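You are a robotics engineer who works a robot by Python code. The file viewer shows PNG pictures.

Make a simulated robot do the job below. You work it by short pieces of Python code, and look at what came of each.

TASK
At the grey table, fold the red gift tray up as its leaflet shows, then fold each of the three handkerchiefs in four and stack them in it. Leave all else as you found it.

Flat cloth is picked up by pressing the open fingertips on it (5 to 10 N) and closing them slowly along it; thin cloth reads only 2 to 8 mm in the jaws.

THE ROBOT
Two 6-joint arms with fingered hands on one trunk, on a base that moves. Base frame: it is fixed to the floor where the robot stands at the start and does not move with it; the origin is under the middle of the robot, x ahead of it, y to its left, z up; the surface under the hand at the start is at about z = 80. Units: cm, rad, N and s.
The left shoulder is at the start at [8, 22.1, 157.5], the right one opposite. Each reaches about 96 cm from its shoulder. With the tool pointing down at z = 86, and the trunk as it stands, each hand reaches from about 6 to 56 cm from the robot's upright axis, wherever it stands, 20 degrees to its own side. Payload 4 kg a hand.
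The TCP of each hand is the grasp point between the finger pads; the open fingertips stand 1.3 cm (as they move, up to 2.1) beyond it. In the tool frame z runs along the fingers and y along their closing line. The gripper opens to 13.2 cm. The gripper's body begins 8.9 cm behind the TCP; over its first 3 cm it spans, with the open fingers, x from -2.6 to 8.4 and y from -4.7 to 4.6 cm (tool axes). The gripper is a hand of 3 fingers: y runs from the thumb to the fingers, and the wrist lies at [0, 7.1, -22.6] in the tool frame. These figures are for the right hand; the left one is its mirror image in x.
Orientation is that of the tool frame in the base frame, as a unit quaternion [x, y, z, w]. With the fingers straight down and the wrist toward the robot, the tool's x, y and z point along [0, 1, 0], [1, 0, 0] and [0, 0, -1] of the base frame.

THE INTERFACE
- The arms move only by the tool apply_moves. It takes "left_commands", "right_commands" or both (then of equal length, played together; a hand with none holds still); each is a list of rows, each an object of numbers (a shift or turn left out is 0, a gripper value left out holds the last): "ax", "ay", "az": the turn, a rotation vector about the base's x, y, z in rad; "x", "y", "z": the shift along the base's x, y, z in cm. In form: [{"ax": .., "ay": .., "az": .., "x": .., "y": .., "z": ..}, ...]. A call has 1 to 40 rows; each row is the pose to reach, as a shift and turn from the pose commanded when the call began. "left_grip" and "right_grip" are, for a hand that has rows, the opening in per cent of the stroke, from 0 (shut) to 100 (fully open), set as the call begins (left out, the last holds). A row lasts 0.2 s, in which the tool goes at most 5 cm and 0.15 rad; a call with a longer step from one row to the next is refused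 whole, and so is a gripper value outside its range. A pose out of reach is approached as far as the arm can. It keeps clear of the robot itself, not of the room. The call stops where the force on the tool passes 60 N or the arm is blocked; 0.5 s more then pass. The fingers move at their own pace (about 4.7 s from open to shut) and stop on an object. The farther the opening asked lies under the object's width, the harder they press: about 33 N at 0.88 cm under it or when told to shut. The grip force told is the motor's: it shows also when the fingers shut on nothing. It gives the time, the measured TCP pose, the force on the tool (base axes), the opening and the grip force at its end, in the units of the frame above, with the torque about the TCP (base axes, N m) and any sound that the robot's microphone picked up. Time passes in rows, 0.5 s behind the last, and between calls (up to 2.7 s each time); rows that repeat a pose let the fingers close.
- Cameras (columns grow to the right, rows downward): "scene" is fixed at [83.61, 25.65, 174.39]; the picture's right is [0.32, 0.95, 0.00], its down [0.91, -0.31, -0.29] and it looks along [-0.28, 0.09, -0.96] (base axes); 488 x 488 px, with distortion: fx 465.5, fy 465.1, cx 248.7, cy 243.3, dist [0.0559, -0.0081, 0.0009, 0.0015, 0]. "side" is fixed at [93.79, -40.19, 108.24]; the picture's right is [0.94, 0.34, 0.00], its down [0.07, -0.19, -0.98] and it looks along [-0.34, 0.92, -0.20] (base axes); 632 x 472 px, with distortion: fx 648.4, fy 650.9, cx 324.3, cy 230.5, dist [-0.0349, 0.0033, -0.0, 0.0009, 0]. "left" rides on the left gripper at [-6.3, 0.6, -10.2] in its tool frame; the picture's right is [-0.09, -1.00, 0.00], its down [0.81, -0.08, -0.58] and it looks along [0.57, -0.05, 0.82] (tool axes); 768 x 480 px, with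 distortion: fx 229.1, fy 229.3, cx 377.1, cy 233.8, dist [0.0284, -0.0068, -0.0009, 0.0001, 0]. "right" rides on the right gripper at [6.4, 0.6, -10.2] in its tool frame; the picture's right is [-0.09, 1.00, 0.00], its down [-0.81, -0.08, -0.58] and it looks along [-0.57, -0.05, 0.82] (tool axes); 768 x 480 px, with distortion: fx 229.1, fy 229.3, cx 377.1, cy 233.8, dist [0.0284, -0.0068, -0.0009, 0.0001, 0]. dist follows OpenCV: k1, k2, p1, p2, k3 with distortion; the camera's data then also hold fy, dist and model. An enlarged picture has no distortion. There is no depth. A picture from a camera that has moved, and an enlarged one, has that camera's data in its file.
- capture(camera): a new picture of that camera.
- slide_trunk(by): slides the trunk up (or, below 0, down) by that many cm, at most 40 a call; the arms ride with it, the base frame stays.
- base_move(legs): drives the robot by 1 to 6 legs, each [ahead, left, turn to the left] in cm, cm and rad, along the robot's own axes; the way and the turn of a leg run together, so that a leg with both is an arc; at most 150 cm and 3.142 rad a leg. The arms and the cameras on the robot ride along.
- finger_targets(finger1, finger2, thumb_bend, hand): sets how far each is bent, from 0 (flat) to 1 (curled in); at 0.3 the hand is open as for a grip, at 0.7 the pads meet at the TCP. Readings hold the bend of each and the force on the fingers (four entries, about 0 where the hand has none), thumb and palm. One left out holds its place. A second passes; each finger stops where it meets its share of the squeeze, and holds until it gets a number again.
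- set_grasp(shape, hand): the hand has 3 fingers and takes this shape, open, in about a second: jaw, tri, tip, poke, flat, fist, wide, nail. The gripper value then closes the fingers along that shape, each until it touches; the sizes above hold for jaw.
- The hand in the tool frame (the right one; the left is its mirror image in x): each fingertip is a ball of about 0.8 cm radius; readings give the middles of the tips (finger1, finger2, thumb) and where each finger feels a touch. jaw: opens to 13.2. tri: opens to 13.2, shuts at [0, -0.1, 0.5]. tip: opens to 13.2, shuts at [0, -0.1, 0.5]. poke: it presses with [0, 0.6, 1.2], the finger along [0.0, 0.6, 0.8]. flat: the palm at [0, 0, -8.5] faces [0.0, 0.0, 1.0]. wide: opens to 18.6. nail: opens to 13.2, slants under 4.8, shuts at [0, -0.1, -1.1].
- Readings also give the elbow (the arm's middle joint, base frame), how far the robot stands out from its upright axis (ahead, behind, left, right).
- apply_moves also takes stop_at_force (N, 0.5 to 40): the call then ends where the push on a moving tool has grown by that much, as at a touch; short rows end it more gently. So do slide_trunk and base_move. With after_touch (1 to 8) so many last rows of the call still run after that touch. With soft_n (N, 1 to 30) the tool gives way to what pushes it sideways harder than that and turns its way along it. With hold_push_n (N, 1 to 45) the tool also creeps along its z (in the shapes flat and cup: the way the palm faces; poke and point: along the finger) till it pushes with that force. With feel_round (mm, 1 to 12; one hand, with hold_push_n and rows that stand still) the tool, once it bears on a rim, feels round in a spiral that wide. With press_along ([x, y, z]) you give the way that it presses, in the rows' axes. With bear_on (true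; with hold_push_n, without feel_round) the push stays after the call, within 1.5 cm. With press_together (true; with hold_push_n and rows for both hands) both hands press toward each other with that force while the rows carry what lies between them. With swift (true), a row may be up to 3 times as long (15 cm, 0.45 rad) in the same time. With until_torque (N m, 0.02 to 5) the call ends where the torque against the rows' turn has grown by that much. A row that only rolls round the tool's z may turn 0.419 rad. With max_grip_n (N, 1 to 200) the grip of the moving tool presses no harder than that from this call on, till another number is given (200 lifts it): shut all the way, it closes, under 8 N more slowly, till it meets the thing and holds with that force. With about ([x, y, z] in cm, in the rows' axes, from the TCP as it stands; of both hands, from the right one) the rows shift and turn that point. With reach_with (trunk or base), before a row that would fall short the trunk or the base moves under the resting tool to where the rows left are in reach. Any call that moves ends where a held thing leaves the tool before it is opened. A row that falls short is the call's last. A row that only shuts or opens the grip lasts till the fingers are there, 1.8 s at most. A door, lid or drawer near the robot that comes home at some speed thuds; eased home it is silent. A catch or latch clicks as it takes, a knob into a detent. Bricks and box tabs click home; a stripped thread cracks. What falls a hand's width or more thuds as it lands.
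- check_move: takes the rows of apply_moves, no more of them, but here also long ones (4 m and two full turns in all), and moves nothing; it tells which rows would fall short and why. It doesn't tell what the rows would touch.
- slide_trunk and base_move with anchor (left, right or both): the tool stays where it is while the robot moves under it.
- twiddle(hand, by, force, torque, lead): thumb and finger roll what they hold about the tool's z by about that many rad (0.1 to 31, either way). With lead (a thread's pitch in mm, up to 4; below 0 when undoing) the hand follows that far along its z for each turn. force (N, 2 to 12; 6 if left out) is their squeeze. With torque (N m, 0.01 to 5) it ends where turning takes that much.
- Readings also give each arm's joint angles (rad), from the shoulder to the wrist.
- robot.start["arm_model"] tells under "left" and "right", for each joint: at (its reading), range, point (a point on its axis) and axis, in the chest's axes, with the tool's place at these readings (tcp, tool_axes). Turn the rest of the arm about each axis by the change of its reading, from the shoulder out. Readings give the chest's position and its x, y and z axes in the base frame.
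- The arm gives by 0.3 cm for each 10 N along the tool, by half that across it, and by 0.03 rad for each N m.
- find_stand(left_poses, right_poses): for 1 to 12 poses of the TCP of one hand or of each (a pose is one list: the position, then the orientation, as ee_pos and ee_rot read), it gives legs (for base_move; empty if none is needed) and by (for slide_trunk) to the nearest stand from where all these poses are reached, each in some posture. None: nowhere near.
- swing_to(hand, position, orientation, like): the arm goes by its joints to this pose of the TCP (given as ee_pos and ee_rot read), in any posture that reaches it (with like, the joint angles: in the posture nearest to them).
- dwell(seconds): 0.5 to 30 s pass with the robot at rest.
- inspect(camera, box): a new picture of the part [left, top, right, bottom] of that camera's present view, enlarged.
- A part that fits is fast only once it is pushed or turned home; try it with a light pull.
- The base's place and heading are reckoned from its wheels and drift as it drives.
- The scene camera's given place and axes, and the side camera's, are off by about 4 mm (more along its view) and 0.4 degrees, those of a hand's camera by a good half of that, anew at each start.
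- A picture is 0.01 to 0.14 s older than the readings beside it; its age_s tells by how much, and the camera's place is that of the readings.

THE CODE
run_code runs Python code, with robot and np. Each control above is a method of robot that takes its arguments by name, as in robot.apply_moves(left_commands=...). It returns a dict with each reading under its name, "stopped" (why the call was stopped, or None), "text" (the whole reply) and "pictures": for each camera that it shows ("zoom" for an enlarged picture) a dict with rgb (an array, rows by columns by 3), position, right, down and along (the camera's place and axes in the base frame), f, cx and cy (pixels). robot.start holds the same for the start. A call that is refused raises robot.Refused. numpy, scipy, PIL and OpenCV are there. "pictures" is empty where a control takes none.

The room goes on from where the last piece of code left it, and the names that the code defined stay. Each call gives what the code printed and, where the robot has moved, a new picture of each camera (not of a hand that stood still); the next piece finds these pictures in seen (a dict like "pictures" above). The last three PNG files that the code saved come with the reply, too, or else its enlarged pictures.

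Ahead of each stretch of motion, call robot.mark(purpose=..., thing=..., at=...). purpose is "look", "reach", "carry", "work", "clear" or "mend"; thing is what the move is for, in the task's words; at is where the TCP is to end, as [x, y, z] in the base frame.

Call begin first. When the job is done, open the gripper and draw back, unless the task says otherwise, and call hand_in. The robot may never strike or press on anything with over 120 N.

Request:
begin()

```text
The code runs in /workdir/runs/start0.
t: 0.0
left_ee_pos: [72.82, 22.13, 104.44]
left_ee_rot: [0.686, 0.685, 0.173, 0.174]
left_contact_force: [0.0, 0.0, 0.0]
left_moment: [0.0, 0.0, 0.0]
left_opening: 13.19
left_grip_force: 0.0
left_shape: jaw
left_bend: [0.3, 0.3, 0.3]
left_finger forces: [0.0, 0.0, 0.0, 0.0, 0.0, 0.0]
left_fingertips: [[-1.27, 7.39, 0.55], [1.21, 7.43, 0.39], [-0.06, -7.5, 0.41]]
left_joint angles: [0.0, 0.642, 0.0, 0.986, -0.002, -1.826, 0.0]
left_elbow: [33.5, 22.1, 129.8]
right_ee_pos: [57.59, 2.04, 99.72]
right_ee_rot: [0.707, 0.707, -0.001, -0.001]
right_contact_force: [0.0, 0.0, 0.0]
right_moment: [0.0, 0.0, 0.0]
right_opening: 13.19
right_grip_force: 0.0
right_shape: jaw
right_bend: [0.3, 0.3, 0.3]
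right_finger forces: [0.0, 0.1, 0.0, 0.0, 0.0, 0.1]
right_fingertips: [[1.22, 7.41, 0.58], [-1.21, 7.37, 0.56], [-0.03, -7.45, 0.37]]
right_joint angles: [-0.405, 0.747, 0.0, 0.635, 0.284, -2.023, 0.443]
right_elbow: [34.0, -11.0, 132.6]
trunk travel left (down, up): [-82.8, 1.2]
robot x, y, heading: [-0.11, -0.15, 0.004]
stands out: [81.0, 29.0, 29.0, 31.0]
chest position: [0.56, 0.11, 157.51]
chest axes: [[1.0, 0.0, -0.0036], [0.0, 1.0, -0.0007], [0.0036, 0.0007, 1.0]]
at 0 s; pictures: scene, right, left, side
```

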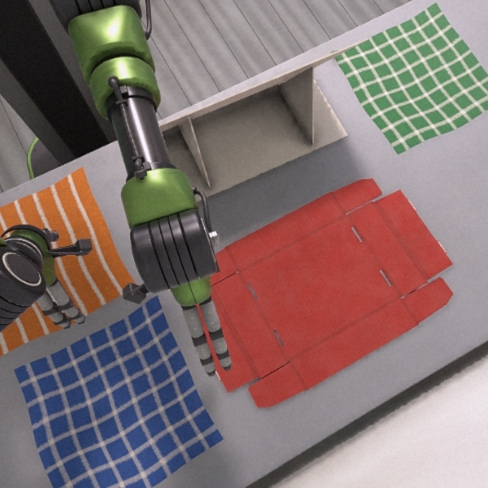

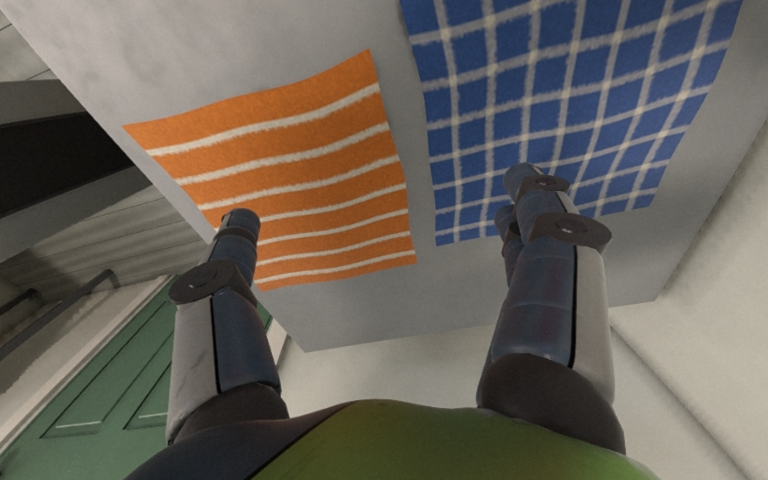

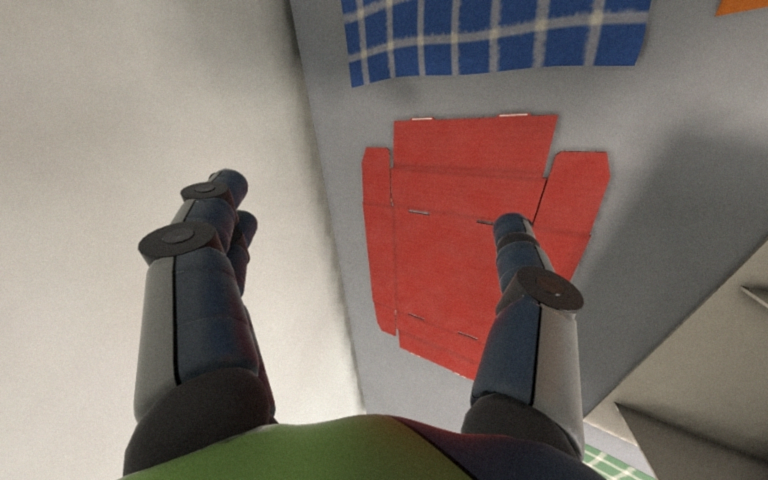

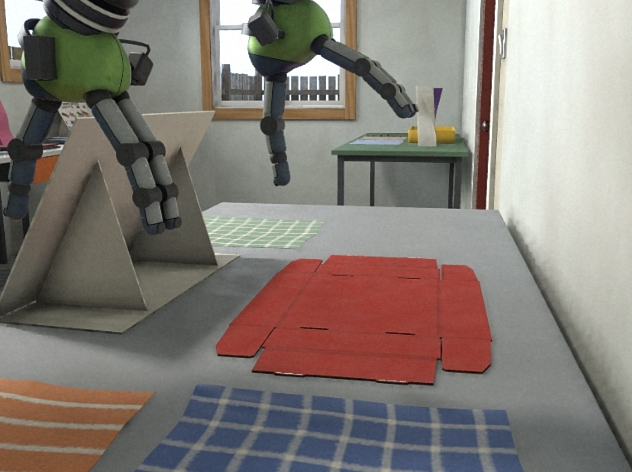

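```python
import json, numpy as np
s=robot.start
print(s.keys())
print(s['text'] if 'text' in s else '')
print(s['arm_model'])
for k,v in s['pictures'].items():
    print(k,{a:(b if a!='rgb' else b.shape) for a,b in v.items()})
r=robot.inspect(camera='scene',box=[200,160,470,430])
print(r.keys()); print({a:(b if a!='rgb' else b.shape) for a,b in r['pictures']['zoom'].items()})
r2=robot.inspect(camera='side',box=[200,230,510,400])
r3=robot.inspect(camera='side',box=[0,80,260,340])
```

```text
dict_keys(['stopped', 'text', 't', 'left_ee_pos', 'left_ee_rot', 'left_contact_force', 'left_moment', 'left_opening', 'left_grip_force', 'left_shape', 'left_bend', 'left_finger forces', 'left_fingertips', 'left_joint angles', 'left_elbow', 'right_ee_pos', 'right_ee_rot', 'right_contact_force', 'right_moment', 'right_opening', 'right_grip_force', 'right_shape', 'right_bend', 'right_finger forces', 'right_fingertips', 'right_joint angles', 'right_elbow', 'trunk travel left (down, up)', 'robot x, y, heading', 'stands out', 'chest position', 'chest axes', 'pictures', 'arm_model'])
t: 0.0
left_ee_pos: [72.82, 22.13, 104.44]
left_ee_rot: [0.686, 0.685, 0.173, 0.174]
left_contact_force: [0.0, 0.0, 0.0]
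left_moment: [0.0, 0.0, 0.0]
left_opening: 13.19
left_grip_force: 0.0
left_shape: jaw
left_bend: [0.3, 0.3, 0.3]
left_finger forces: [0.0, 0.0, 0.0, 0.0, 0.0, 0.0]
left_fingertips: [[-1.27, 7.39, 0.55], [1.21, 7.43, 0.39], [-0.06, -7.5, 0.41]]
left_joint angles: [0.0, 0.642, 0.0, 0.986, -0.002, -1.826, 0.0]
left_elbow: [33.5, 22.1, 129.8]
right_ee_pos: [57.59, 2.04, 99.72]
right_ee_rot: [0.707, 0.707, -0.001, -0.001]
right_contact_force: [0.0, 0.0, 0.0]
right_moment: [0.0, 0.0, 0.0]
right_opening: 13.19
right_grip_force: 0.0
right_shape: jaw
right_bend: [0.3, 0.3, 0.3]
right_finger forces: [0.0, 0.1, 0.0, 0.0, 0.0, 0.1]
right_fingertips: [[1.22, 7.41, 0.58], [-1.21, 7.37, 0.56], [-0.03, -7.45, 0.37]]
right_joint angles: [-0.405, 0.747, 0.0, 0.635, 0.284, -2.023, 0.443]
right_elbow: [34.0, -11.0, 132.6]
trunk travel left (down, up): [-82.8, 1.2]
robot x, y, heading: [-0.11, -0.15, 0.004]
stands out: [81.0, 29.0, 29.0, 31.0]
chest position: [0.56, 0.11, 157.51]
chest axes: [[1.0, 0.0, -0.0036], [0.0, 1.0, -0.0007], [0.0036, 0.0007, 1.0]]
{'left': {'at': [-0.00087, 0.64158, 0.0, 0.98663, -0.00087, -1.82631, -0.00017], 'range': [[-1.8675, 1.8675], [-1.15192, 2.16421], [0.0, 0.0], [0.03491, 2.56563], [-2.86234, 2.86234], [-2.00713, 2.00713], [-3.00197, 3.00197]], 'point': [[7.4, 21.97, 10.42], [7.44, 21.97, 0.06], [14.2, 21.97, -8.93], [33.02, 21.97, -27.63], [44.17, 21.96, -30.75], [67.38, 21.94, -29.33], [66.03, 21.95, -36.2]], 'axis': [[-0.0036, -0.0007, 1.0], [-0.0009, -1.0, -0.0007], [0.0, 0.0, 0.0], [-0.0009, -1.0, -0.0007], [-0.9981, 0.0009, -0.0608], [-0.0008, -1.0, -0.0016], [0.1935, -0.0017, 0.9811]], 'slides': [False, False, False, False, False, False, False], 'tcp': [72.07, 21.97, -52.51], 'tool_axes': [[0.001, 1.0, 0.0015], [0.876, -0.0016, 0.4824], [0.4824, 0.0009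, -0.876]]}, 'right': {'at': [-0.40404, 0.7477, 0.0, 0.63617, 0.28397, -2.02249, 0.44401], 'range': [[-1.8675, 1.8675], [-1.15192, 2.16421], [0.0, 0.0], [0.03491, 2.56563], [-2.86234, 2.86234], [-2.00713, 2.00713], [-3.00197, 3.00197]], 'point': [[7.4, -22.2, 10.39], [7.44, -22.19, 0.03], [14.5, -19.18, -8.2], [33.53, -11.06, -24.79], [42.79, -7.1, -30.52], [63.81, 1.89, -34.76], [59.35, 1.89, -40.15]], 'axis': [[0.0036, 0.0007, -1.0], [0.3932, -0.9195, 0.0008], [0.0, 0.0, 0.0], [0.3932, -0.9195, 0.0008], [0.9041, 0.3865, -0.1824], [0.3306, -0.9029, -0.2746], [-0.6383, 0.0005, -0.7698]], 'slides': [False, False, False, False, False, False, False], 'tcp': [56.87, 1.9, -57.36], 'tool_axes': [[0.0001, 1.0, 0.0006], [1.0, -0.0001, 0.0058], [0.0058, 0.0006, -1.0]]}}
scene {'position': array([ 83.61,  25.65, 174.39]), 'right': array([0.321 , 0.9471, 0.    ]), 'down': array([ 0.9051, -0.3067, -0.2946]), 'along': array([-0.279 ,  0.0945, -0.9556]), 'f': 465.5, 'cx': 248.7, 'cy': 243.3, 'fy': 465.1, 'dist': array([ 0.0559, -0.0081,  0.0009,  0.0015,  0.    ]), 'model': 'radial', 'age_s': 0.041, 'rgb': (488, 488, 3)}
right {'position': array([ 58.24,   8.46, 109.88]), 'right': array([ 0.9957, -0.0933, -0.001 ]), 'down': array([-0.0755, -0.8132,  0.5772]), 'along': array([-0.0547, -0.5746, -0.8166]), 'f': 229.1, 'cx': 377.1, 'cy': 233.8, 'fy': 229.3, 'dist': array([ 0.0284, -0.0068, -0.0009,  0.0001,  0.    ]), 'model': 'radial', 'age_s': 0.02, 'rgb': (480, 768, 3)}
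left {'position': array([ 68.47,  15.87, 113.69]), 'right': array([-0.8757, -0.0923, -0.474 ]), 'down': array([-0.3395,  0.8156,  0.4686]), 'along': array([ 0.3434,  0.5712, -0.7455]), 'f': 229.1, 'cx': 377.1, 'cy': 233.8, 'fy': 229.3, 'dist': array([ 0.0284, -0.0068, -0.0009,  0.0001,  0.    ]), 'model': 'radial', 'age_s': 0.033, 'rgb': (480, 768, 3)}
side {'position': array([ 93.79, -40.19, 108.24]), 'right': array([0.9387, 0.3446, 0.    ]), 'down': array([ 0.0682, -0.1857, -0.9802]), 'along': array([-0.3378,  0.9202, -0.1979]), 'f': 648.4, 'cx': 324.3, 'cy': 230.5, 'fy': 650.9, 'dist': array([-0.0349,  0.0033, -0.    ,  0.0009,  0.    ]), 'model': 'radial', 'age_s': 0.048, 'rgb': (472, 632, 3)}
dict_keys(['stopped', 'text', '1.82 times; it has an f, cx and cy of its own', 'pictures'])
{'position': array([ 83.61,  25.65, 174.39]), 'right': array([0.321 , 0.9471, 0.    ]), 'down': array([ 0.9051, -0.3067, -0.2946]), 'along': array([-0.279 ,  0.0945, -0.9556]), 'f': 846.7, 'cx': 89.8, 'cy': 151.3, 'age_s': 0.041, 'rgb': (488, 488, 3)}
at 0 s; pictures: 002_zoom.png, 003_zoom.png, 004_zoom.png
```

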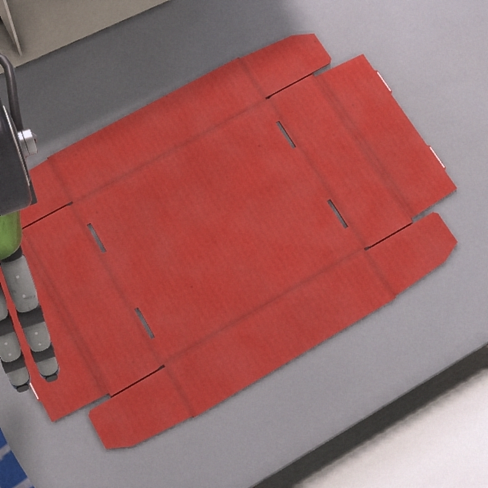

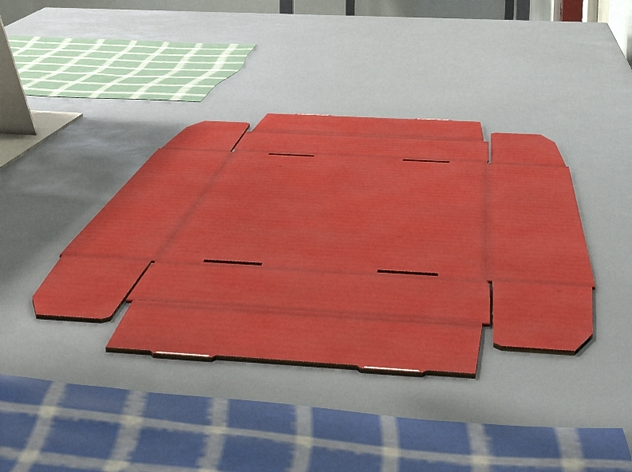

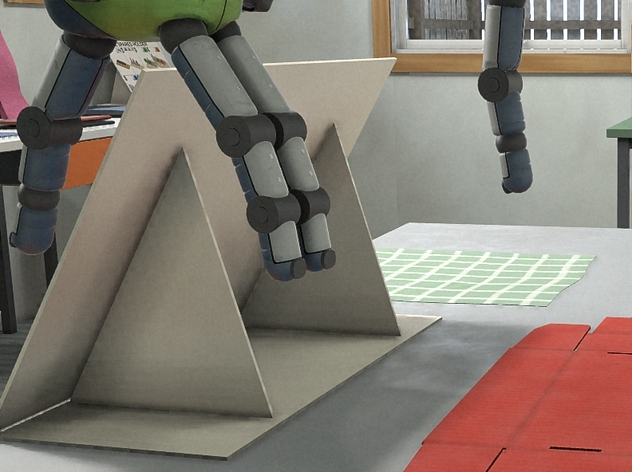

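```python
import cv2
from PIL import Image
from scipy.spatial.transform import Rotation as Rot
np.set_printoptions(precision=2,suppress=True,linewidth=160)
def camK(c):
    return np.array([[c['f'],0,c['cx']],[0,c.get('fy',c['f']),c['cy']],[0,0,1.]]), np.array(c.get('dist',np.zeros(5)),float)
def camR(c):
    M=np.array([c['right'],c['down'],c['along']],float)
    u,_,vt=np.linalg.svd(M); return u@vt
def ray(c,uv):
    K,d=camK(c); p=cv2.undistortPoints(np.array(uv,float).reshape(-1,1,2),K,d).reshape(-1,2)
    v=np.c_[p,np.ones(len(p))]@camR(c); return v/np.linalg.norm(v,axis=1)[:,None]
def onz(c,uv,z=80):
    v=ray(c,uv); o=np.array(c['position'],float); t=(z-o[2])/v[:,2]; return o+v*t[:,None]
def proj(c,P):
    K,d=camK(c); P=np.array(P,float).reshape(-1,3); q=(P-np.array(c['position']))@camR(c).T
    x=q[:,0]/q[:,2]; y=q[:,1]/q[:,2]; r2=x*x+y*y
    k=1+d[0]*r2+d[1]*r2**2+d[4]*r2**3
    xd=x*k+2*d[2]*x*y+d[3]*(r2+2*x*x); yd=y*k+d[2]*(r2+2*y*y)+2*d[3]*x*y
    uv=np.c_[K[0,0]*xd+K[0,2],K[1,1]*yd+K[1,2]]
    uv[(q[:,2]<=0)|(r2>6)]=-1e4
    return uv
def tri(obs):
    A=np.zeros((3,3));b=np.zeros(3);L=[]
    for c,uv in obs:
        v=ray(c,[uv])[0];o=np.array(c['position'],float);M=np.eye(3)-np.outer(v,v);A+=M;b+=M@o;L.append((M,o))
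    p=np.linalg.solve(A,b); return p,[float(np.linalg.norm(M@(p-o))) for M,o in L]
def top(c,x0,x1,y0,y1,z=80,s=10,grid=5,name=None):
    # picture: up = +x, left = +y
    H=int((x1-x0)*s);W=int((y1-y0)*s)
    xs=x1-(np.arange(H)+.5)/s; ys=y1-(np.arange(W)+.5)/s
    X,Y=np.meshgrid(xs,ys,indexing='ij')
    uv=proj(c,np.c_[X.ravel(),Y.ravel(),np.full(X.size,z)]).astype(np.float32)
    im=cv2.remap(c['rgb'],uv[:,0].reshape(H,W),uv[:,1].reshape(H,W),cv2.INTER_CUBIC)
    im=np.ascontiguousarray(im)
    if grid:
        for x in np.arange(np.ceil(x0/grid)*grid,x1,grid):
            r=int((x1-x)*s); cv2.line(im,(0,r),(8,r),(255,255,0),1); cv2.putText(im,'%g'%x,(10,r+4),0,0.4,(255,255,0),1)
            for y in np.arange(np.ceil(y0/grid)*grid,y1,grid):
                cv2.drawMarker(im,(int((y1-y)*s),r),(255,255,0),cv2.MARKER_CROSS,5,1)
        for y in np.arange(np.ceil(y0/grid)*grid,y1,grid):
            cc=int((y1-y)*s); cv2.putText(im,'%g'%y,(cc-8,12),0,0.4,(255,255,0),1)
    if name: Image.fromarray(im).save(name)
    return im
P0=robot.start['pictures']
top(P0['scene'],25,110,-35,90,80,8,10,'top_scene.png')
top(P0['right'],25,110,-50,30,80,10,10,'top_right.png')
zs=r['pictures']['zoom']; zd=r2['pictures']['zoom']
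for a,b,n in [((52,421),(477,375),'endflap far near'),((456,188),(481,122),'far left'),((362,55),(267,114),'near left'),((107,448),(497,345),'x')]:
    print(n,tri([(zs,a),(zd,b)]))
```

```text
endflap far near (array([83.12, 21.55, 79.9 ]), [0.03821499068194704, 0.03821499068194815])
far left (array([73.7 , 73.44, 80.09]), [0.07670993994802364, 0.07670993994800732])
near left (array([54.88, 70.02, 80.  ]), [0.2013476251123562, 0.20134762511235269])
x (array([85.49, 25.84, 80.05]), [2.128599519907536, 2.1285995199075014])
at 0 s; pictures: top_scene.png, top_right.png
```

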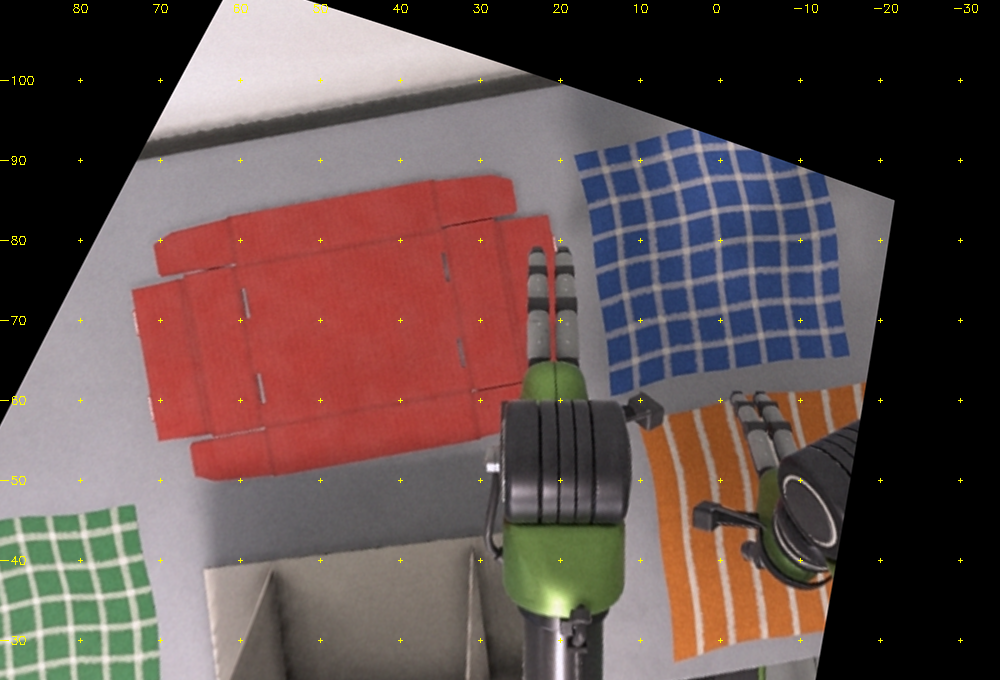

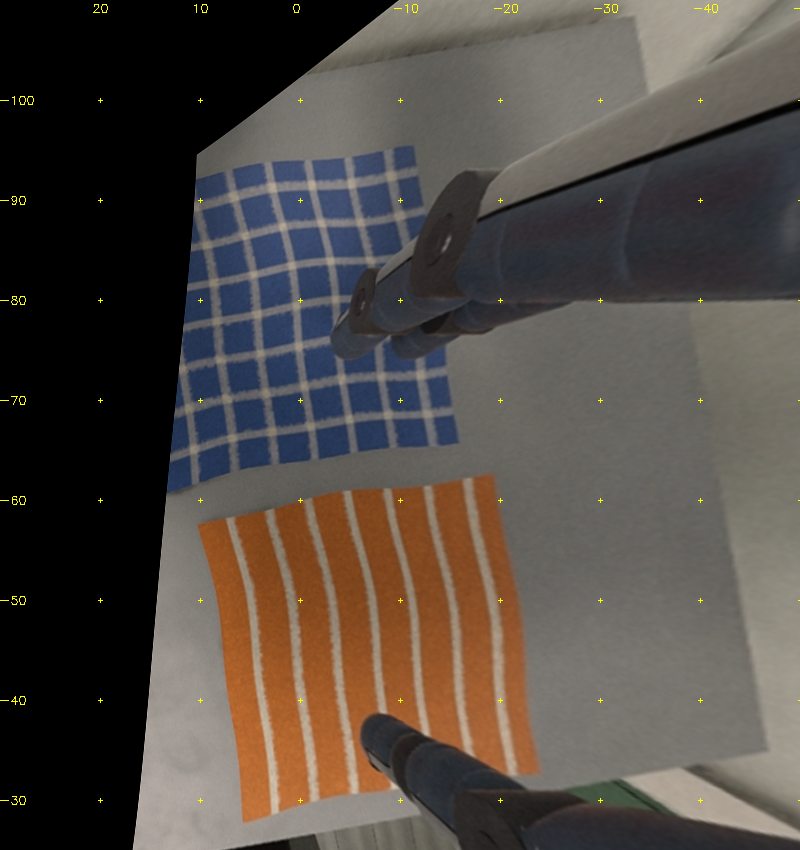

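```python
za=robot.inspect(camera='side',box=[400,310,505,390])['pictures']['zoom']
zb=robot.inspect(camera='side',box=[205,310,310,390])['pictures']['zoom']
zc=robot.inspect(camera='side',box=[280,235,490,315])['pictures']['zoom']
```

```text
at 0 s; pictures: 005_zoom.png, 006_zoom.png, 007_zoom.png
```

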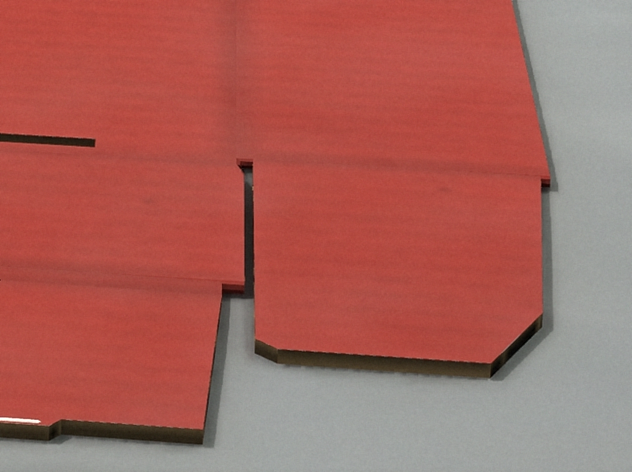

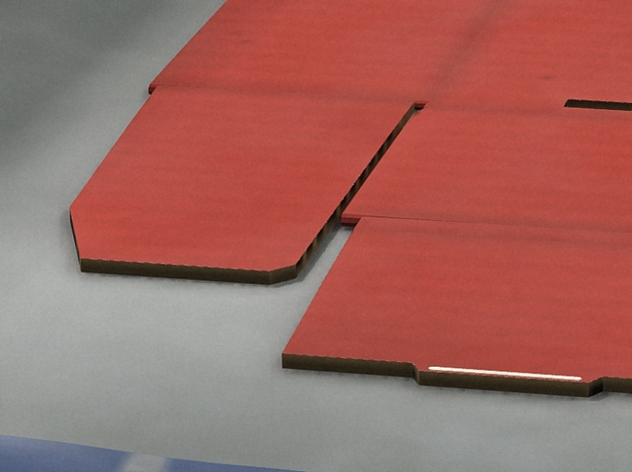

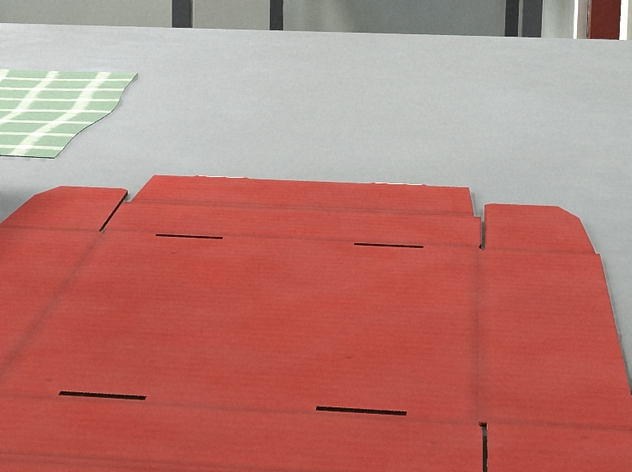

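```python
ze=robot.inspect(camera='scene',box=[335,165,465,295])['pictures']['zoom']
zf=robot.inspect(camera='scene',box=[205,295,335,425])['pictures']['zoom']
zg=robot.inspect(camera='left',box=[345,90,625,265])['pictures']['zoom']
```

```text
at 0 s; pictures: 008_zoom.png, 009_zoom.png, 010_zoom.png
```

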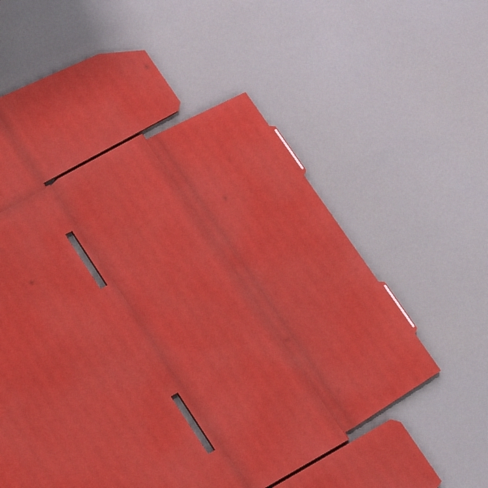

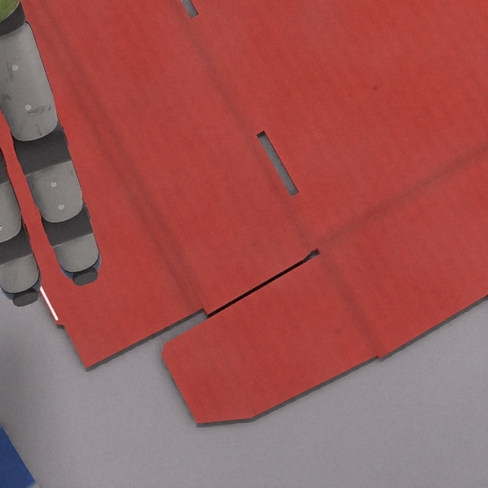

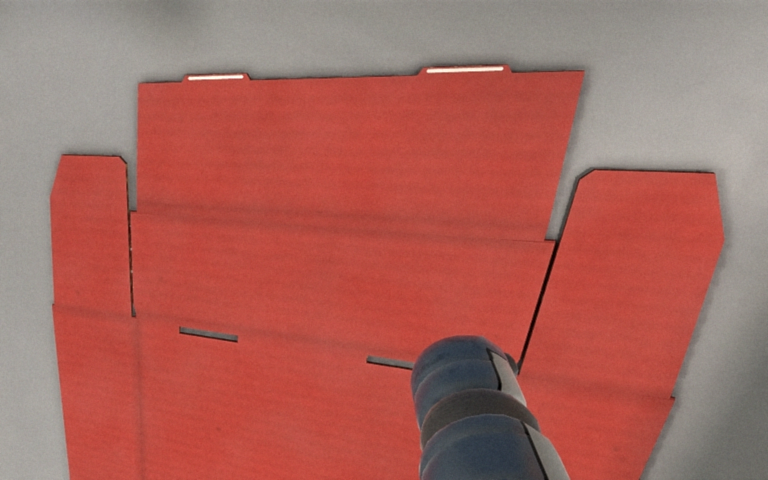

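```python
pts={'earFR a':[(za,(255,340)),(zf,(163,346)),(zg,(127,163))],
'earFR b':[(za,(278,350)),(zf,(162,359)),(zg,(122,156))],
'earFR c':[(za,(491,364)),(zf,(197,424)),(zg,(62,155))],
'earFR d':[(za,(542,315)),(zf,(251,419)),(zg,(51,200))],
'wallFR':[(za,(551,179)),(zf,(380,358)),(zg,(52,304))],
'endFR':[(za,(244,286)),(zf,(207,315)),(zg,(130,211))],
'innerFR':[(za,(204,430)),(zf,(85,368)),(zg,(139,83))],
'slotFR':[(za,(95,140)),(zf,(298,191)),(zg,(180,333))],
'innerNR':[(zb,(282,354)),(zg,(584,70))],
'earNR c':[(zb,(81,259)),(zg,(715,173))],
'earNR b':[(zb,(271,270)),(zg,(594,169))],
'wallNR':[(zb,(149,87)),(zg,(676,397))],
'endNR':[(zb,(342,217)),(zg,(556,240))],
'innerNL':[(zc,(154,176)),(ze,(246,93))],
'innerFL':[(zc,(470,187)),(ze,(440,373))],
'earNL c':[(zc,(61,186)),(ze,(145,50))],
'earNL b':[(zc,(123,188)),(ze,(179,101))],
'earFL b':[(zc,(490,204)),(ze,(401,421))],
'slotNL':[(zc,(156,234)),(ze,(72,231))],
'slotFL':[(zc,(423,245)),(ze,(214,449))],
}
for k,v in pts.items():
    p,e=tri(v); print(k,p,np.round(e,2))
top(zs,48,92,18,76,80.0,17,5,'top_blank.png')
```

```text
earFR a [83.38 25.55 80.06] [0.19 0.14 0.07]
earFR b [83.86 25.29 79.99] [0.21 0.24 0.06]
earFR c [87.55 25.96 80.07] [0.2  0.12 0.1 ]
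earFR d [88.17 28.71 80.02] [0.21 0.13 0.09]
wallFR [87.59 35.86 80.02] [0.2  0.14 0.17]
endFR [82.73 28.17 80.03] [0.22 0.11 0.16]
innerFR [83.19 21.41 80.07] [0.16 0.09 0.11]
slotFR [78.37 34.8  80.04] [0.16 0.08 0.14]
innerNR [64.34 17.92 80.04] [0.13 0.13]
earNR c [58.64 20.68 80.  ] [0.1 0.1]
earNR b [62.41 21.32 80.07] [0.11 0.11]
wallNR [55.13 29.89 79.96] [0.09 0.09]
endNR [62.41 24.41 79.99] [0.1 0.1]
innerNL [54.83 70.21 79.95] [0.18 0.18]
innerFL [73.81 73.4  80.15] [0.18 0.18]
earNL c [50.44 65.69 79.99] [0.15 0.15]
earNL b [54.16 66.27 80.06] [0.09 0.09]
earFL b [75.58 70.22 80.02] [0.18 0.18]
slotNL [59.51 57.28 80.01] [0.16 0.16]
slotFL [73.77 59.79 80.11] [0.13 0.13]
at 0 s; pictures: top_blank.png
```

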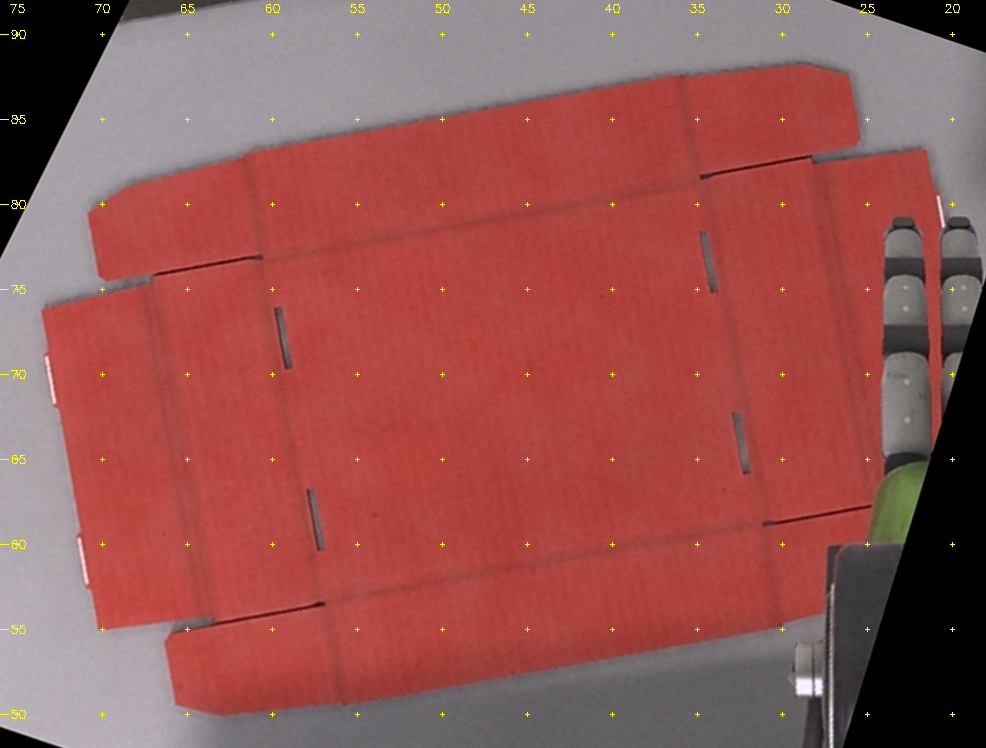

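```python
S=P0['scene'];D=P0['side']
z3=r3['pictures']['zoom']
zh=robot.inspect(camera='scene',box=[150,20,370,240])['pictures']['zoom']
print('top left',tri([(z3,(395,58)),(S,(341,50))]))
print('base left back',tri([(z3,(441,317)),(S,(347,136))]))
print('base right back',onz(z3,[(226,457)],80.1))
print('rib r',tri([(z3,(272,416)),(S,(210,191))]),tri([(z3,(184,148)),(S,(190,119))]))
print('rib l',tri([(z3,(400,335)),(S,(313,148))]),tri([(z3,(333,123)),(S,(313,66))]))
print('front right', onz(z3,[(0,430)],80.2))
print('table far-left',onz(D,[(499,210)],79.8),'near edge',onz(S,[(0,193),(100,157),(330,40),(420,3)],79.8))
print('green',onz(S,[(336,57),(398,154),(438,4),(487,117)],79.9))
top(S,10,70,50,115,79.9,10,10,'top_green.png')
```

```text
top left (array([ 36.6 ,  58.86, 106.58]), [0.7466085168539144, 0.7466085168539268])
base left back (array([38.88, 64.25, 80.02]), [0.16134321334654655, 0.16134321334654494])
base right back [[44.01 22.41 80.1 ]]
rib r (array([41.93, 30.75, 80.18]), [0.07742522547818644, 0.07742522547819693]) (array([ 35.99,  30.37, 100.17]), [0.21457016735773016, 0.21457016735774162])
rib l (array([39.08, 55.8 , 80.12]), [0.3485327632534894, 0.3485327632534945]) (array([ 32.71,  55.43, 100.26]), [0.1992760625579439, 0.19927606255793573])
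front right [[25.18 21.17 80.2 ]]
table far-left [[ 79.04 133.43  79.8 ]] near edge [[ 27.82 -12.45  79.8 ]
 [ 26.1    9.93  79.8 ]
 [ 13.38  70.23  79.8 ]
 [ 10.65  94.96  79.8 ]]
green [[18.44 69.78 79.9 ]
 [46.9  73.35 79.9 ]
 [12.5  98.86 79.9 ]
 [44.88 95.91 79.9 ]]
at 0 s; pictures: top_green.png
```

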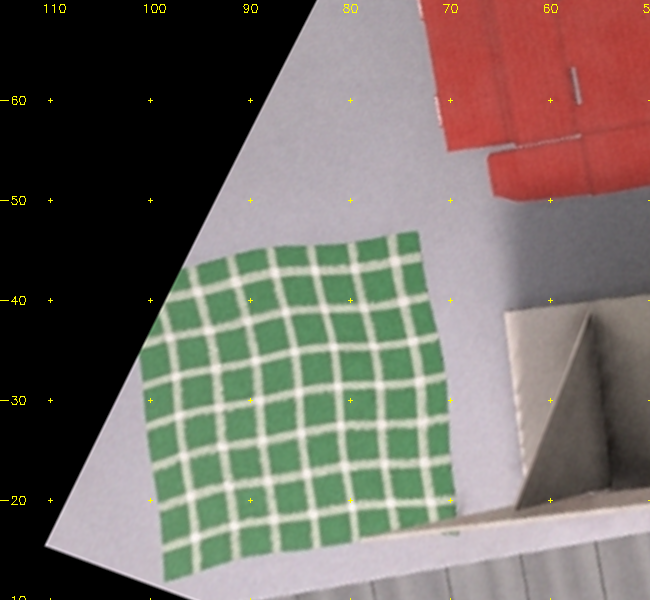

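```python
AM=robot.start['arm_model']
from scipy.optimize import least_squares
def rotm(ax,a):
    ax=np.array(ax,float); n=np.linalg.norm(ax)
    if n<1e-9: return np.eye(3)
    x,y,z=ax/n; K=np.array([[0,-z,y],[z,0,-x],[-y,x,0]]); return np.eye(3)+np.sin(a)*K+(1-np.cos(a))*K@K
def fk(h,q):
    m=AM[h]; R=np.eye(3); t=np.zeros(3); pts=[];axs=[]
    for i in range(7):
        p=np.array(m['point'][i]); pts.append(R@p+t); axs.append(R@np.array(m['axis'][i]))
        Ri=rotm(m['axis'][i],q[i]-m['at'][i]); t=R@(p-Ri@p)+t; R=R@Ri
    T=np.array(m['tool_axes']).T; u,_,vt=np.linalg.svd(T)
    return R@np.array(m['tcp'])+t, R@(u@vt), np.array(pts), np.array(axs)
cp=np.array(s['chest position']); ca=np.array(s['chest axes'])
for h in ('left','right'):
    p,R,pts,axs=fk(h,s[h+'_joint angles'])
    print(h,p+cp, (ca.T@p)+cp, ca@p+cp, s[h+'_ee_pos']); print(pts+cp)
im=cv2.resize(S['rgb'],None,fx=2,fy=2,interpolation=cv2.INTER_CUBIC)
for h in ('left','right'):
    p,R,pts,axs=fk(h,s[h+'_joint angles'])
    W=np.vstack([pts[1:],p])+cp
    uv=proj(S,W)*2
    for a,b in zip(uv[:-1],uv[1:]):
        if a[0]>-5000 and b[0]>-5000: cv2.line(im,tuple(a.astype(int)),tuple(b.astype(int)),(255,0,255),1)
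    for a in uv: cv2.circle(im,tuple(a.astype(int)),4,(0,255,255),-1)
for z in (0,20,40,60,80,100):
    a=proj(S,[[0,0,z]])[0]*2; cv2.circle(im,tuple(a.astype(int)),4,(255,255,0),-1); cv2.putText(im,str(z),tuple(a.astype(int)),0,0.5,(255,255,0),1)
Image.fromarray(im).save('ov.png')
def Q(R): return Rot.from_matrix(R).as_quat()
Rd=np.array([[0,1,0],[1,0,0],[0,0,-1.]]).T
for tgt in ([85,35,82],[95,35,82],[60,30,82]):
    print(robot.find_stand(right_poses=[list(tgt)+list(Q(Rd))])['text'])
```

```text
left [ 72.64  22.16 105.  ] [ 72.45  22.13 104.73] [ 72.83  22.2  105.28] [72.82, 22.13, 104.44]
[[  7.96  22.08 167.93]
 [  8.    22.08 157.57]
 [ 14.76  22.09 148.58]
 [ 33.59  22.1  129.89]
 [ 44.74  22.1  126.77]
 [ 67.95  22.1  128.18]
 [ 66.6   22.12 121.31]]
right [ 57.32   2.03 100.08] [57.12  1.99 99.88] [ 57.53   2.07 100.29] [57.59, 2.04, 99.72]
[[  7.96 -22.09 167.9 ]
 [  8.   -22.08 157.54]
 [ 15.05 -19.07 149.3 ]
 [ 34.06 -10.93 132.7 ]
 [ 43.31  -6.97 126.95]
 [ 64.31   2.04 122.67]
 [ 59.84   2.03 117.29]]
legs: None
by: None
legs: None
by: None
legs: [[22.5, 15.0, 0.0], [0.0, 0.0, 0.524]]
by: -10.0
at 0 s; pictures: scene, side, ov.png
```

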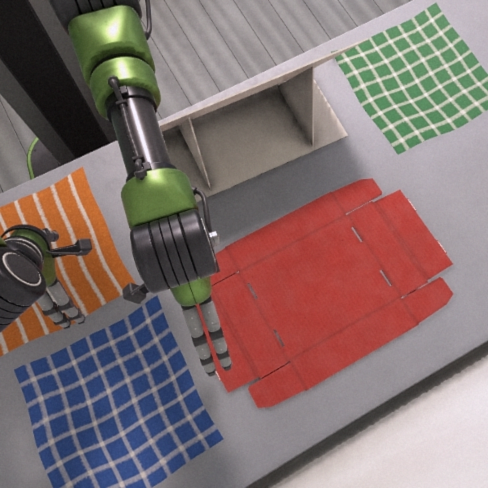

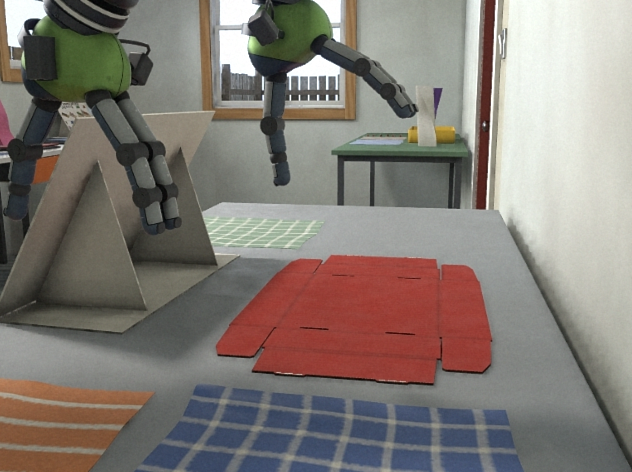

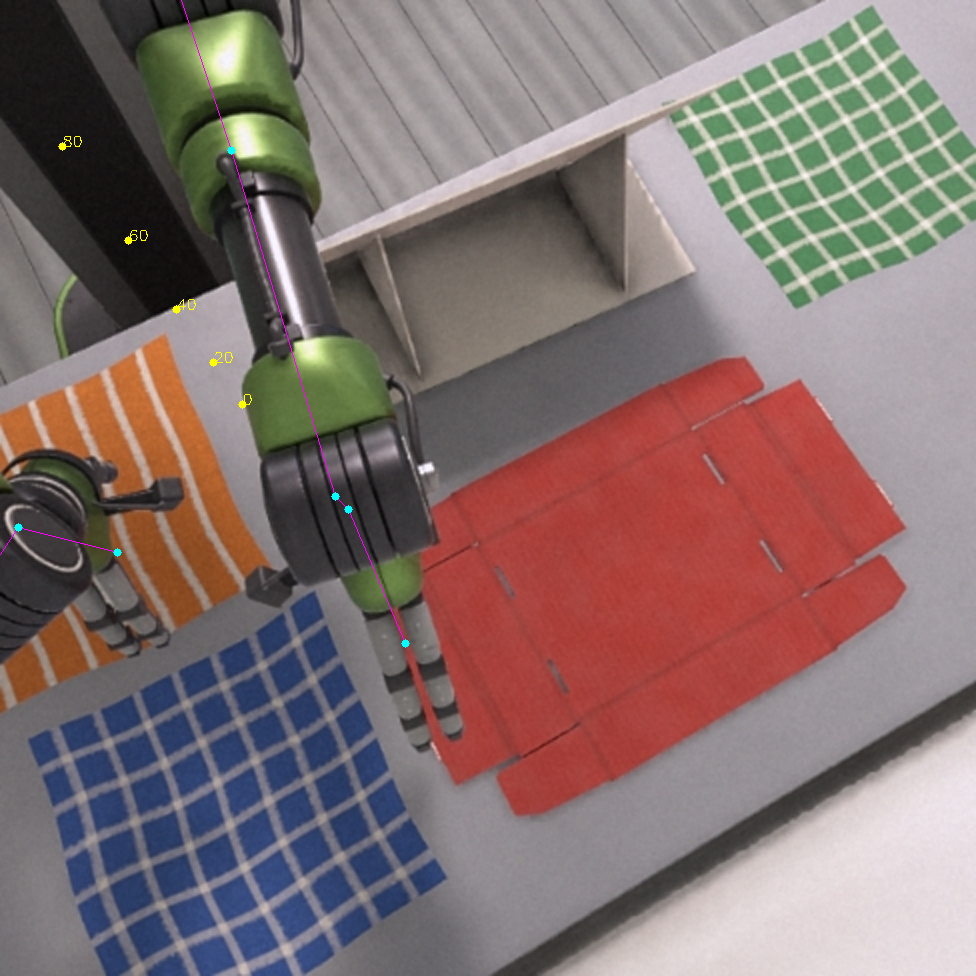

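```python
zi=robot.inspect(camera='scene',box=[0,0,190,190])['pictures']['zoom']
zj=robot.inspect(camera='right',box=[0,40,320,240])['pictures']['zoom']
def gam(c,name,g=0.45):
    Image.fromarray((255*(c['rgb']/255.)**g).astype(np.uint8)).save(name)
gam(zi,'a.png');gam(zj,'b.png')
```

```text
at 0 s; pictures: a.png, b.png
```

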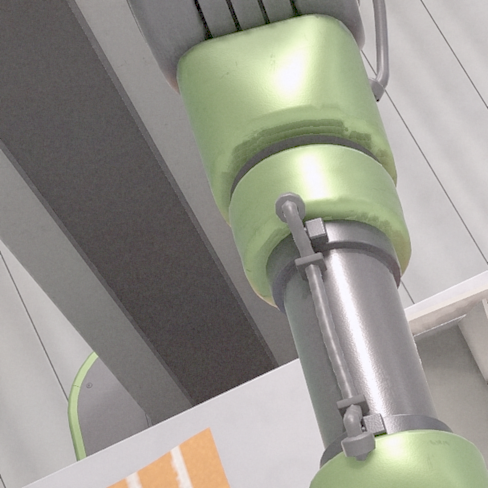

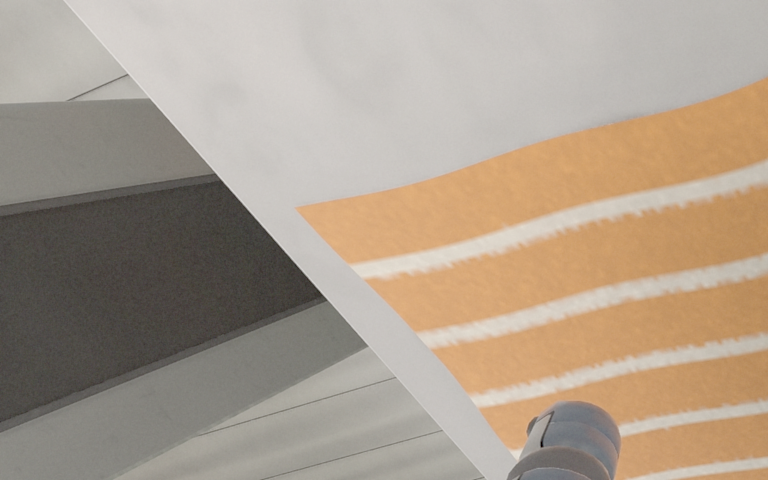

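```python
def vline(obs):
    A=[];b=[]
    for c,uvs in obs:
        for v in ray(c,uvs):
            n=np.array([-v[1],v[0]]); n/=np.linalg.norm(n); A.append(n); b.append(n@np.array(c['position'][:2]))
    return np.linalg.lstsq(np.array(A),np.array(b),rcond=None)[0]
print('outer right',vline([(zi,[(0,240),(145,410)]),(zj,[(368,347),(120,478)])]))
print('black right',vline([(zi,[(0,150),(193,405)]),(zj,[(322,297),(0,422)])]))
print('black left',vline([(zi,[(68,0),(280,365)]),(zj,[(220,180),(0,216)])]))
# table frame
TH=np.radians(10.1); U=np.array([np.cos(TH),np.sin(TH),0]); V=np.array([-np.sin(TH),np.cos(TH),0]); Z=np.array([0,0,1.])
def uvz(p): p=np.array(p,float); return np.stack([p@U,p@V,p[...,2]],-1)
def W(u,v,z): return u*U+v*V+z*Z
for k,p in dict(tl=[36.6,58.86,106.58],blb=[38.88,64.25,80],brb=[44.01,22.41,80],ribr=[35.99,30.37,100.17],ribl=[32.71,55.43,100.26],fr=[25.18,21.17,80.2],edge1=[27.82,-12.45,80],edge2=[26.1,9.93,80],edge3=[13.38,70.23,80],edge4=[10.65,94.96,80]).items(): print(k,uvz(p))
print(uvz(onz(P0['right'],[(27,40),(100,135),(213,243),(305,351),(655,300)],79.8)))
print(uvz(onz(S,[(240,488),(487,343),(370,30),(60,172)],79.8)))
```

```text
outer right [ -9.52 -13.16]
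black right [-3.03 -5.01]
black left [-9.21  5.82]
tl [ 46.35  51.53 106.58]
blb [49.54 56.44 80.  ]
brb [47.26 14.34 80.  ]
ribr [ 40.76  23.59 100.17]
ribl [ 41.92  48.83 100.26]
fr [28.5  16.43 80.2 ]
edge1 [ 25.21 -17.14  80.  ]
edge2 [27.44  5.2  80.  ]
edge3 [25.49 66.8  80.  ]
edge4 [27.14 91.62 80.  ]
[[ 25.87   9.48  79.8 ]
 [ 24.71   0.57  79.8 ]
 [ 26.75 -17.03  79.8 ]
 [ 26.33 -52.    79.8 ]
 [101.2  -52.1   79.8 ]]
[[101.02   0.94  79.8 ]
 [101.71  55.71  79.8 ]
 [ 27.79  76.73  79.8 ]
 [ 26.64  -3.98  79.8 ]]
at 0 s; pictures: none, as the robot has not moved
```

```python
last=robot.start
def pose(h,r=None):
    r=r or last
    return np.array(r[h+'_ee_pos'],float), Rot.from_quat(r[h+'_ee_rot']).as_matrix()
CMD={h:pose(h) for h in ('left','right')}
def Rz(d): return rotm(Z,np.radians(d))
def Ryaw(d):   # tool down, tool y at azimuth d (deg, base frame)
    return Rz(d)@Rd
def ang(Ra,Rb): return np.linalg.norm(Rot.from_matrix(Rb@Ra.T).as_rotvec())
def dense(start,wps,rnd=0,n=40):
    P=[start[0]];Rs=[start[1]]
    for p,R in wps:
        p=np.array(p,float); p0,R0=P[-1],Rs[-1]; R=R0 if R is None else R
        rv=Rot.from_matrix(R@R0.T).as_rotvec()
        for k in range(1,n+1):
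            P.append(p0+(p-p0)*k/n); Rs.append(Rot.from_rotvec(rv*k/n).as_matrix()@R0)
    return np.array(P),np.array(Rs)
def timed(paths,v=4.0,w=0.12,ease=True,rnd=2.0,nmin=1):
    # paths: dict hand->(P,Rs) with equal number of samples; shared clock, corners rounded
    N=len(next(iter(paths.values()))[0]); c=np.zeros(N-1)
    for P,Rs in paths.values():
        d=np.linalg.norm(np.diff(P,axis=0),axis=1)/v
        a=np.linalg.norm(Rot.from_matrix(Rs[1:]@Rs[:-1].transpose(0,2,1)).as_rotvec(),axis=1)/w
        c=np.maximum(c,np.maximum(d,a))
    T=np.r_[0,np.cumsum(c+1e-9)]; tot=T[-1]
    n=max(nmin,int(np.ceil(tot+(1.5 if ease and tot>2 else 0)-1e-6)))
    wts=np.ones(n)
    if ease and tot>2 and n>=4: wts[0]=wts[-1]=0.45; wts[1]=wts[-2]=0.85
    ts=np.cumsum(wts)/wts.sum()*tot
    out={}
    for h,(P,Rs) in paths.items():
        L=[]
        for t in ts:
            hw=min(rnd/v,t,tot-t) if rnd else 0
            tt=np.linspace(t-hw,t+hw,7)
            p=np.array([np.interp(tt,T,P[:,k]).mean() for k in range(3)])
            f=np.interp(t,T,np.arange(N)); i=min(int(f),N-2)
            R=Rot.from_rotvec(Rot.from_matrix(Rs[i+1]@Rs[i].T).as_rotvec()*(f-i)).as_matrix()@Rs[i]
            L.append((p,R))
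        out[h]=L
    return out
def torows(h,L):
    p0,R0=CMD[h]; rows=[]
    for p,R in L:
        rv=Rot.from_matrix(R@R0.T).as_rotvec(); d=p-p0
        rows.append(dict(x=float(d[0]),y=float(d[1]),z=float(d[2]),ax=float(rv[0]),ay=float(rv[1]),az=float(rv[2])))
    return rows
def plan(left=None,right=None,**k):
    paths={h:dense(CMD[h],w) for h,w in (('left',left),('right',right)) if w}
    return timed(paths,**k)
def chk(pl):
    return robot.check_move(**{h+'_commands':torows(h,L) for h,L in pl.items()})
def camat(h,p,R):
    sg=1 if h=='right' else -1
    c0=P0[h]; p0,R0=pose(h,robot.start)
    c=dict(c0); A=R@R0.T
    c['position']=p+A@(c0['position']-p0)
    for k in ('right','down','along'): c[k]=A@c0[k]
    return c
leaf=np.array([W(28.5,15,80.3),W(31,57,80.3),W(46,55.5,105.8),W(43.5,13.7,105.8)])
for p,az in (([17,8,109],135),([16,10,109],130),([15,6,109],125),([12,10,109],130)):
    p=np.array(p,float);R=Ryaw(az)
    print(p,az,proj(camat('right',p,R),leaf).round().tolist())
    pl=plan(right=[(p,R)])
    print(len(pl['right']),chk(pl)['text'])
```

```text
[ 17.   8. 109.] 135 [[396.0, 204.0], [536.0, 287.0], [542.0, 439.0], [339.0, 382.0]]
22 right hand would fall short: row 1, 2, 3, 4, 5, 6, 7, 8, 9, 10, 11, 12, 13, 14, 15, 16, 17, 18, 19, 20, 21, 22 (row 1: joint 5 at its end (1 is at the shoulder); short by 0.9 cm and 0.052 rad; no clear posture reaches the last pose from here; it does with the base -14.1 cm ahead and 14.1 to the left; it does with the tool turned by [0.524, 0.0, 0.0] rad about the base axes; with reach_with the robot looks for a place from which the rows are in reach)
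right fingertips at the last pose, as now bent (base frame): [[10.7, 12.3, 108.7], [12.4, 14.0, 108.7], [22.1, 2.6, 108.7]]
[ 16.  10. 109.] 130 [[391.0, 200.0], [546.0, 275.0], [560.0, 434.0], [340.0, 382.0]]
21 right hand would fall short: row 1, 2, 3, 4, 5, 6, 7, 8, 9, 10, 11, 12, 13, 14, 15, 16, 17, 18, 19, 20, 21 (row 1: joint 5 at its end (1 is at the shoulder); short by 0.9 cm and 0.052 rad; no clear posture reaches the last pose from here; it does with the base -21.2 cm ahead and 21.2 to the left; it does with the tool turned by [0.524, -0.052, 0.0] rad about the base axes; with reach_with the robot looks for a place from which the rows are in reach)
right fingertips at the last pose, as now bent (base frame): [[10.1, 14.8, 108.7], [12.0, 16.3, 108.7], [20.6, 4.1, 108.7]]
[ 15.   6. 109.] 125 [[412.0, 212.0], [573.0, 273.0], [600.0, 434.0], [381.0, 392.0]]
20 right hand would fall short: row 1, 2, 3, 4, 5, 6, 7, 8, 9, 10, 11, 12, 13, 14, 15, 16, 17, 18, 19, 20 (row 1: joint 5 at its end (1 is at the shoulder); short by 1.0 cm and 0.052 rad; no clear posture reaches the last pose from here; it does with the base -21.2 cm ahead and 21.2 to the left; it does with the tool turned by [0.524, -0.087, 0.0] rad about the base axes; with reach_with the robot looks for a place from which the rows are in reach)
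right fingertips at the last pose, as now bent (base frame): [[9.6, 11.3, 108.7], [11.5, 12.6, 108.7], [19.1, -0.3, 108.7]]
[ 12.  10. 109.] 130 [[379.0, 215.0], [531.0, 285.0], [540.0, 439.0], [326.0, 393.0]]
21 right hand would fall short: row 1, 2, 3, 4, 5, 6, 7, 8, 9, 10, 11, 12, 13, 14, 15, 16, 17, 18, 19, 20, 21 (row 1: joint 5 at its end (1 is at the shoulder); short by 1.0 cm and 0.052 rad; no clear posture reaches the last pose from here; it does with the base -21.2 cm ahead and 21.2 to the left; with reach_with the robot looks for a place from which the rows are in reach)
right fingertips at the last pose, as now bent (base frame): [[6.1, 14.8, 108.7], [8.0, 16.3, 108.7], [16.6, 4.1, 108.7]]
at 0 s; pictures: scene, side
```

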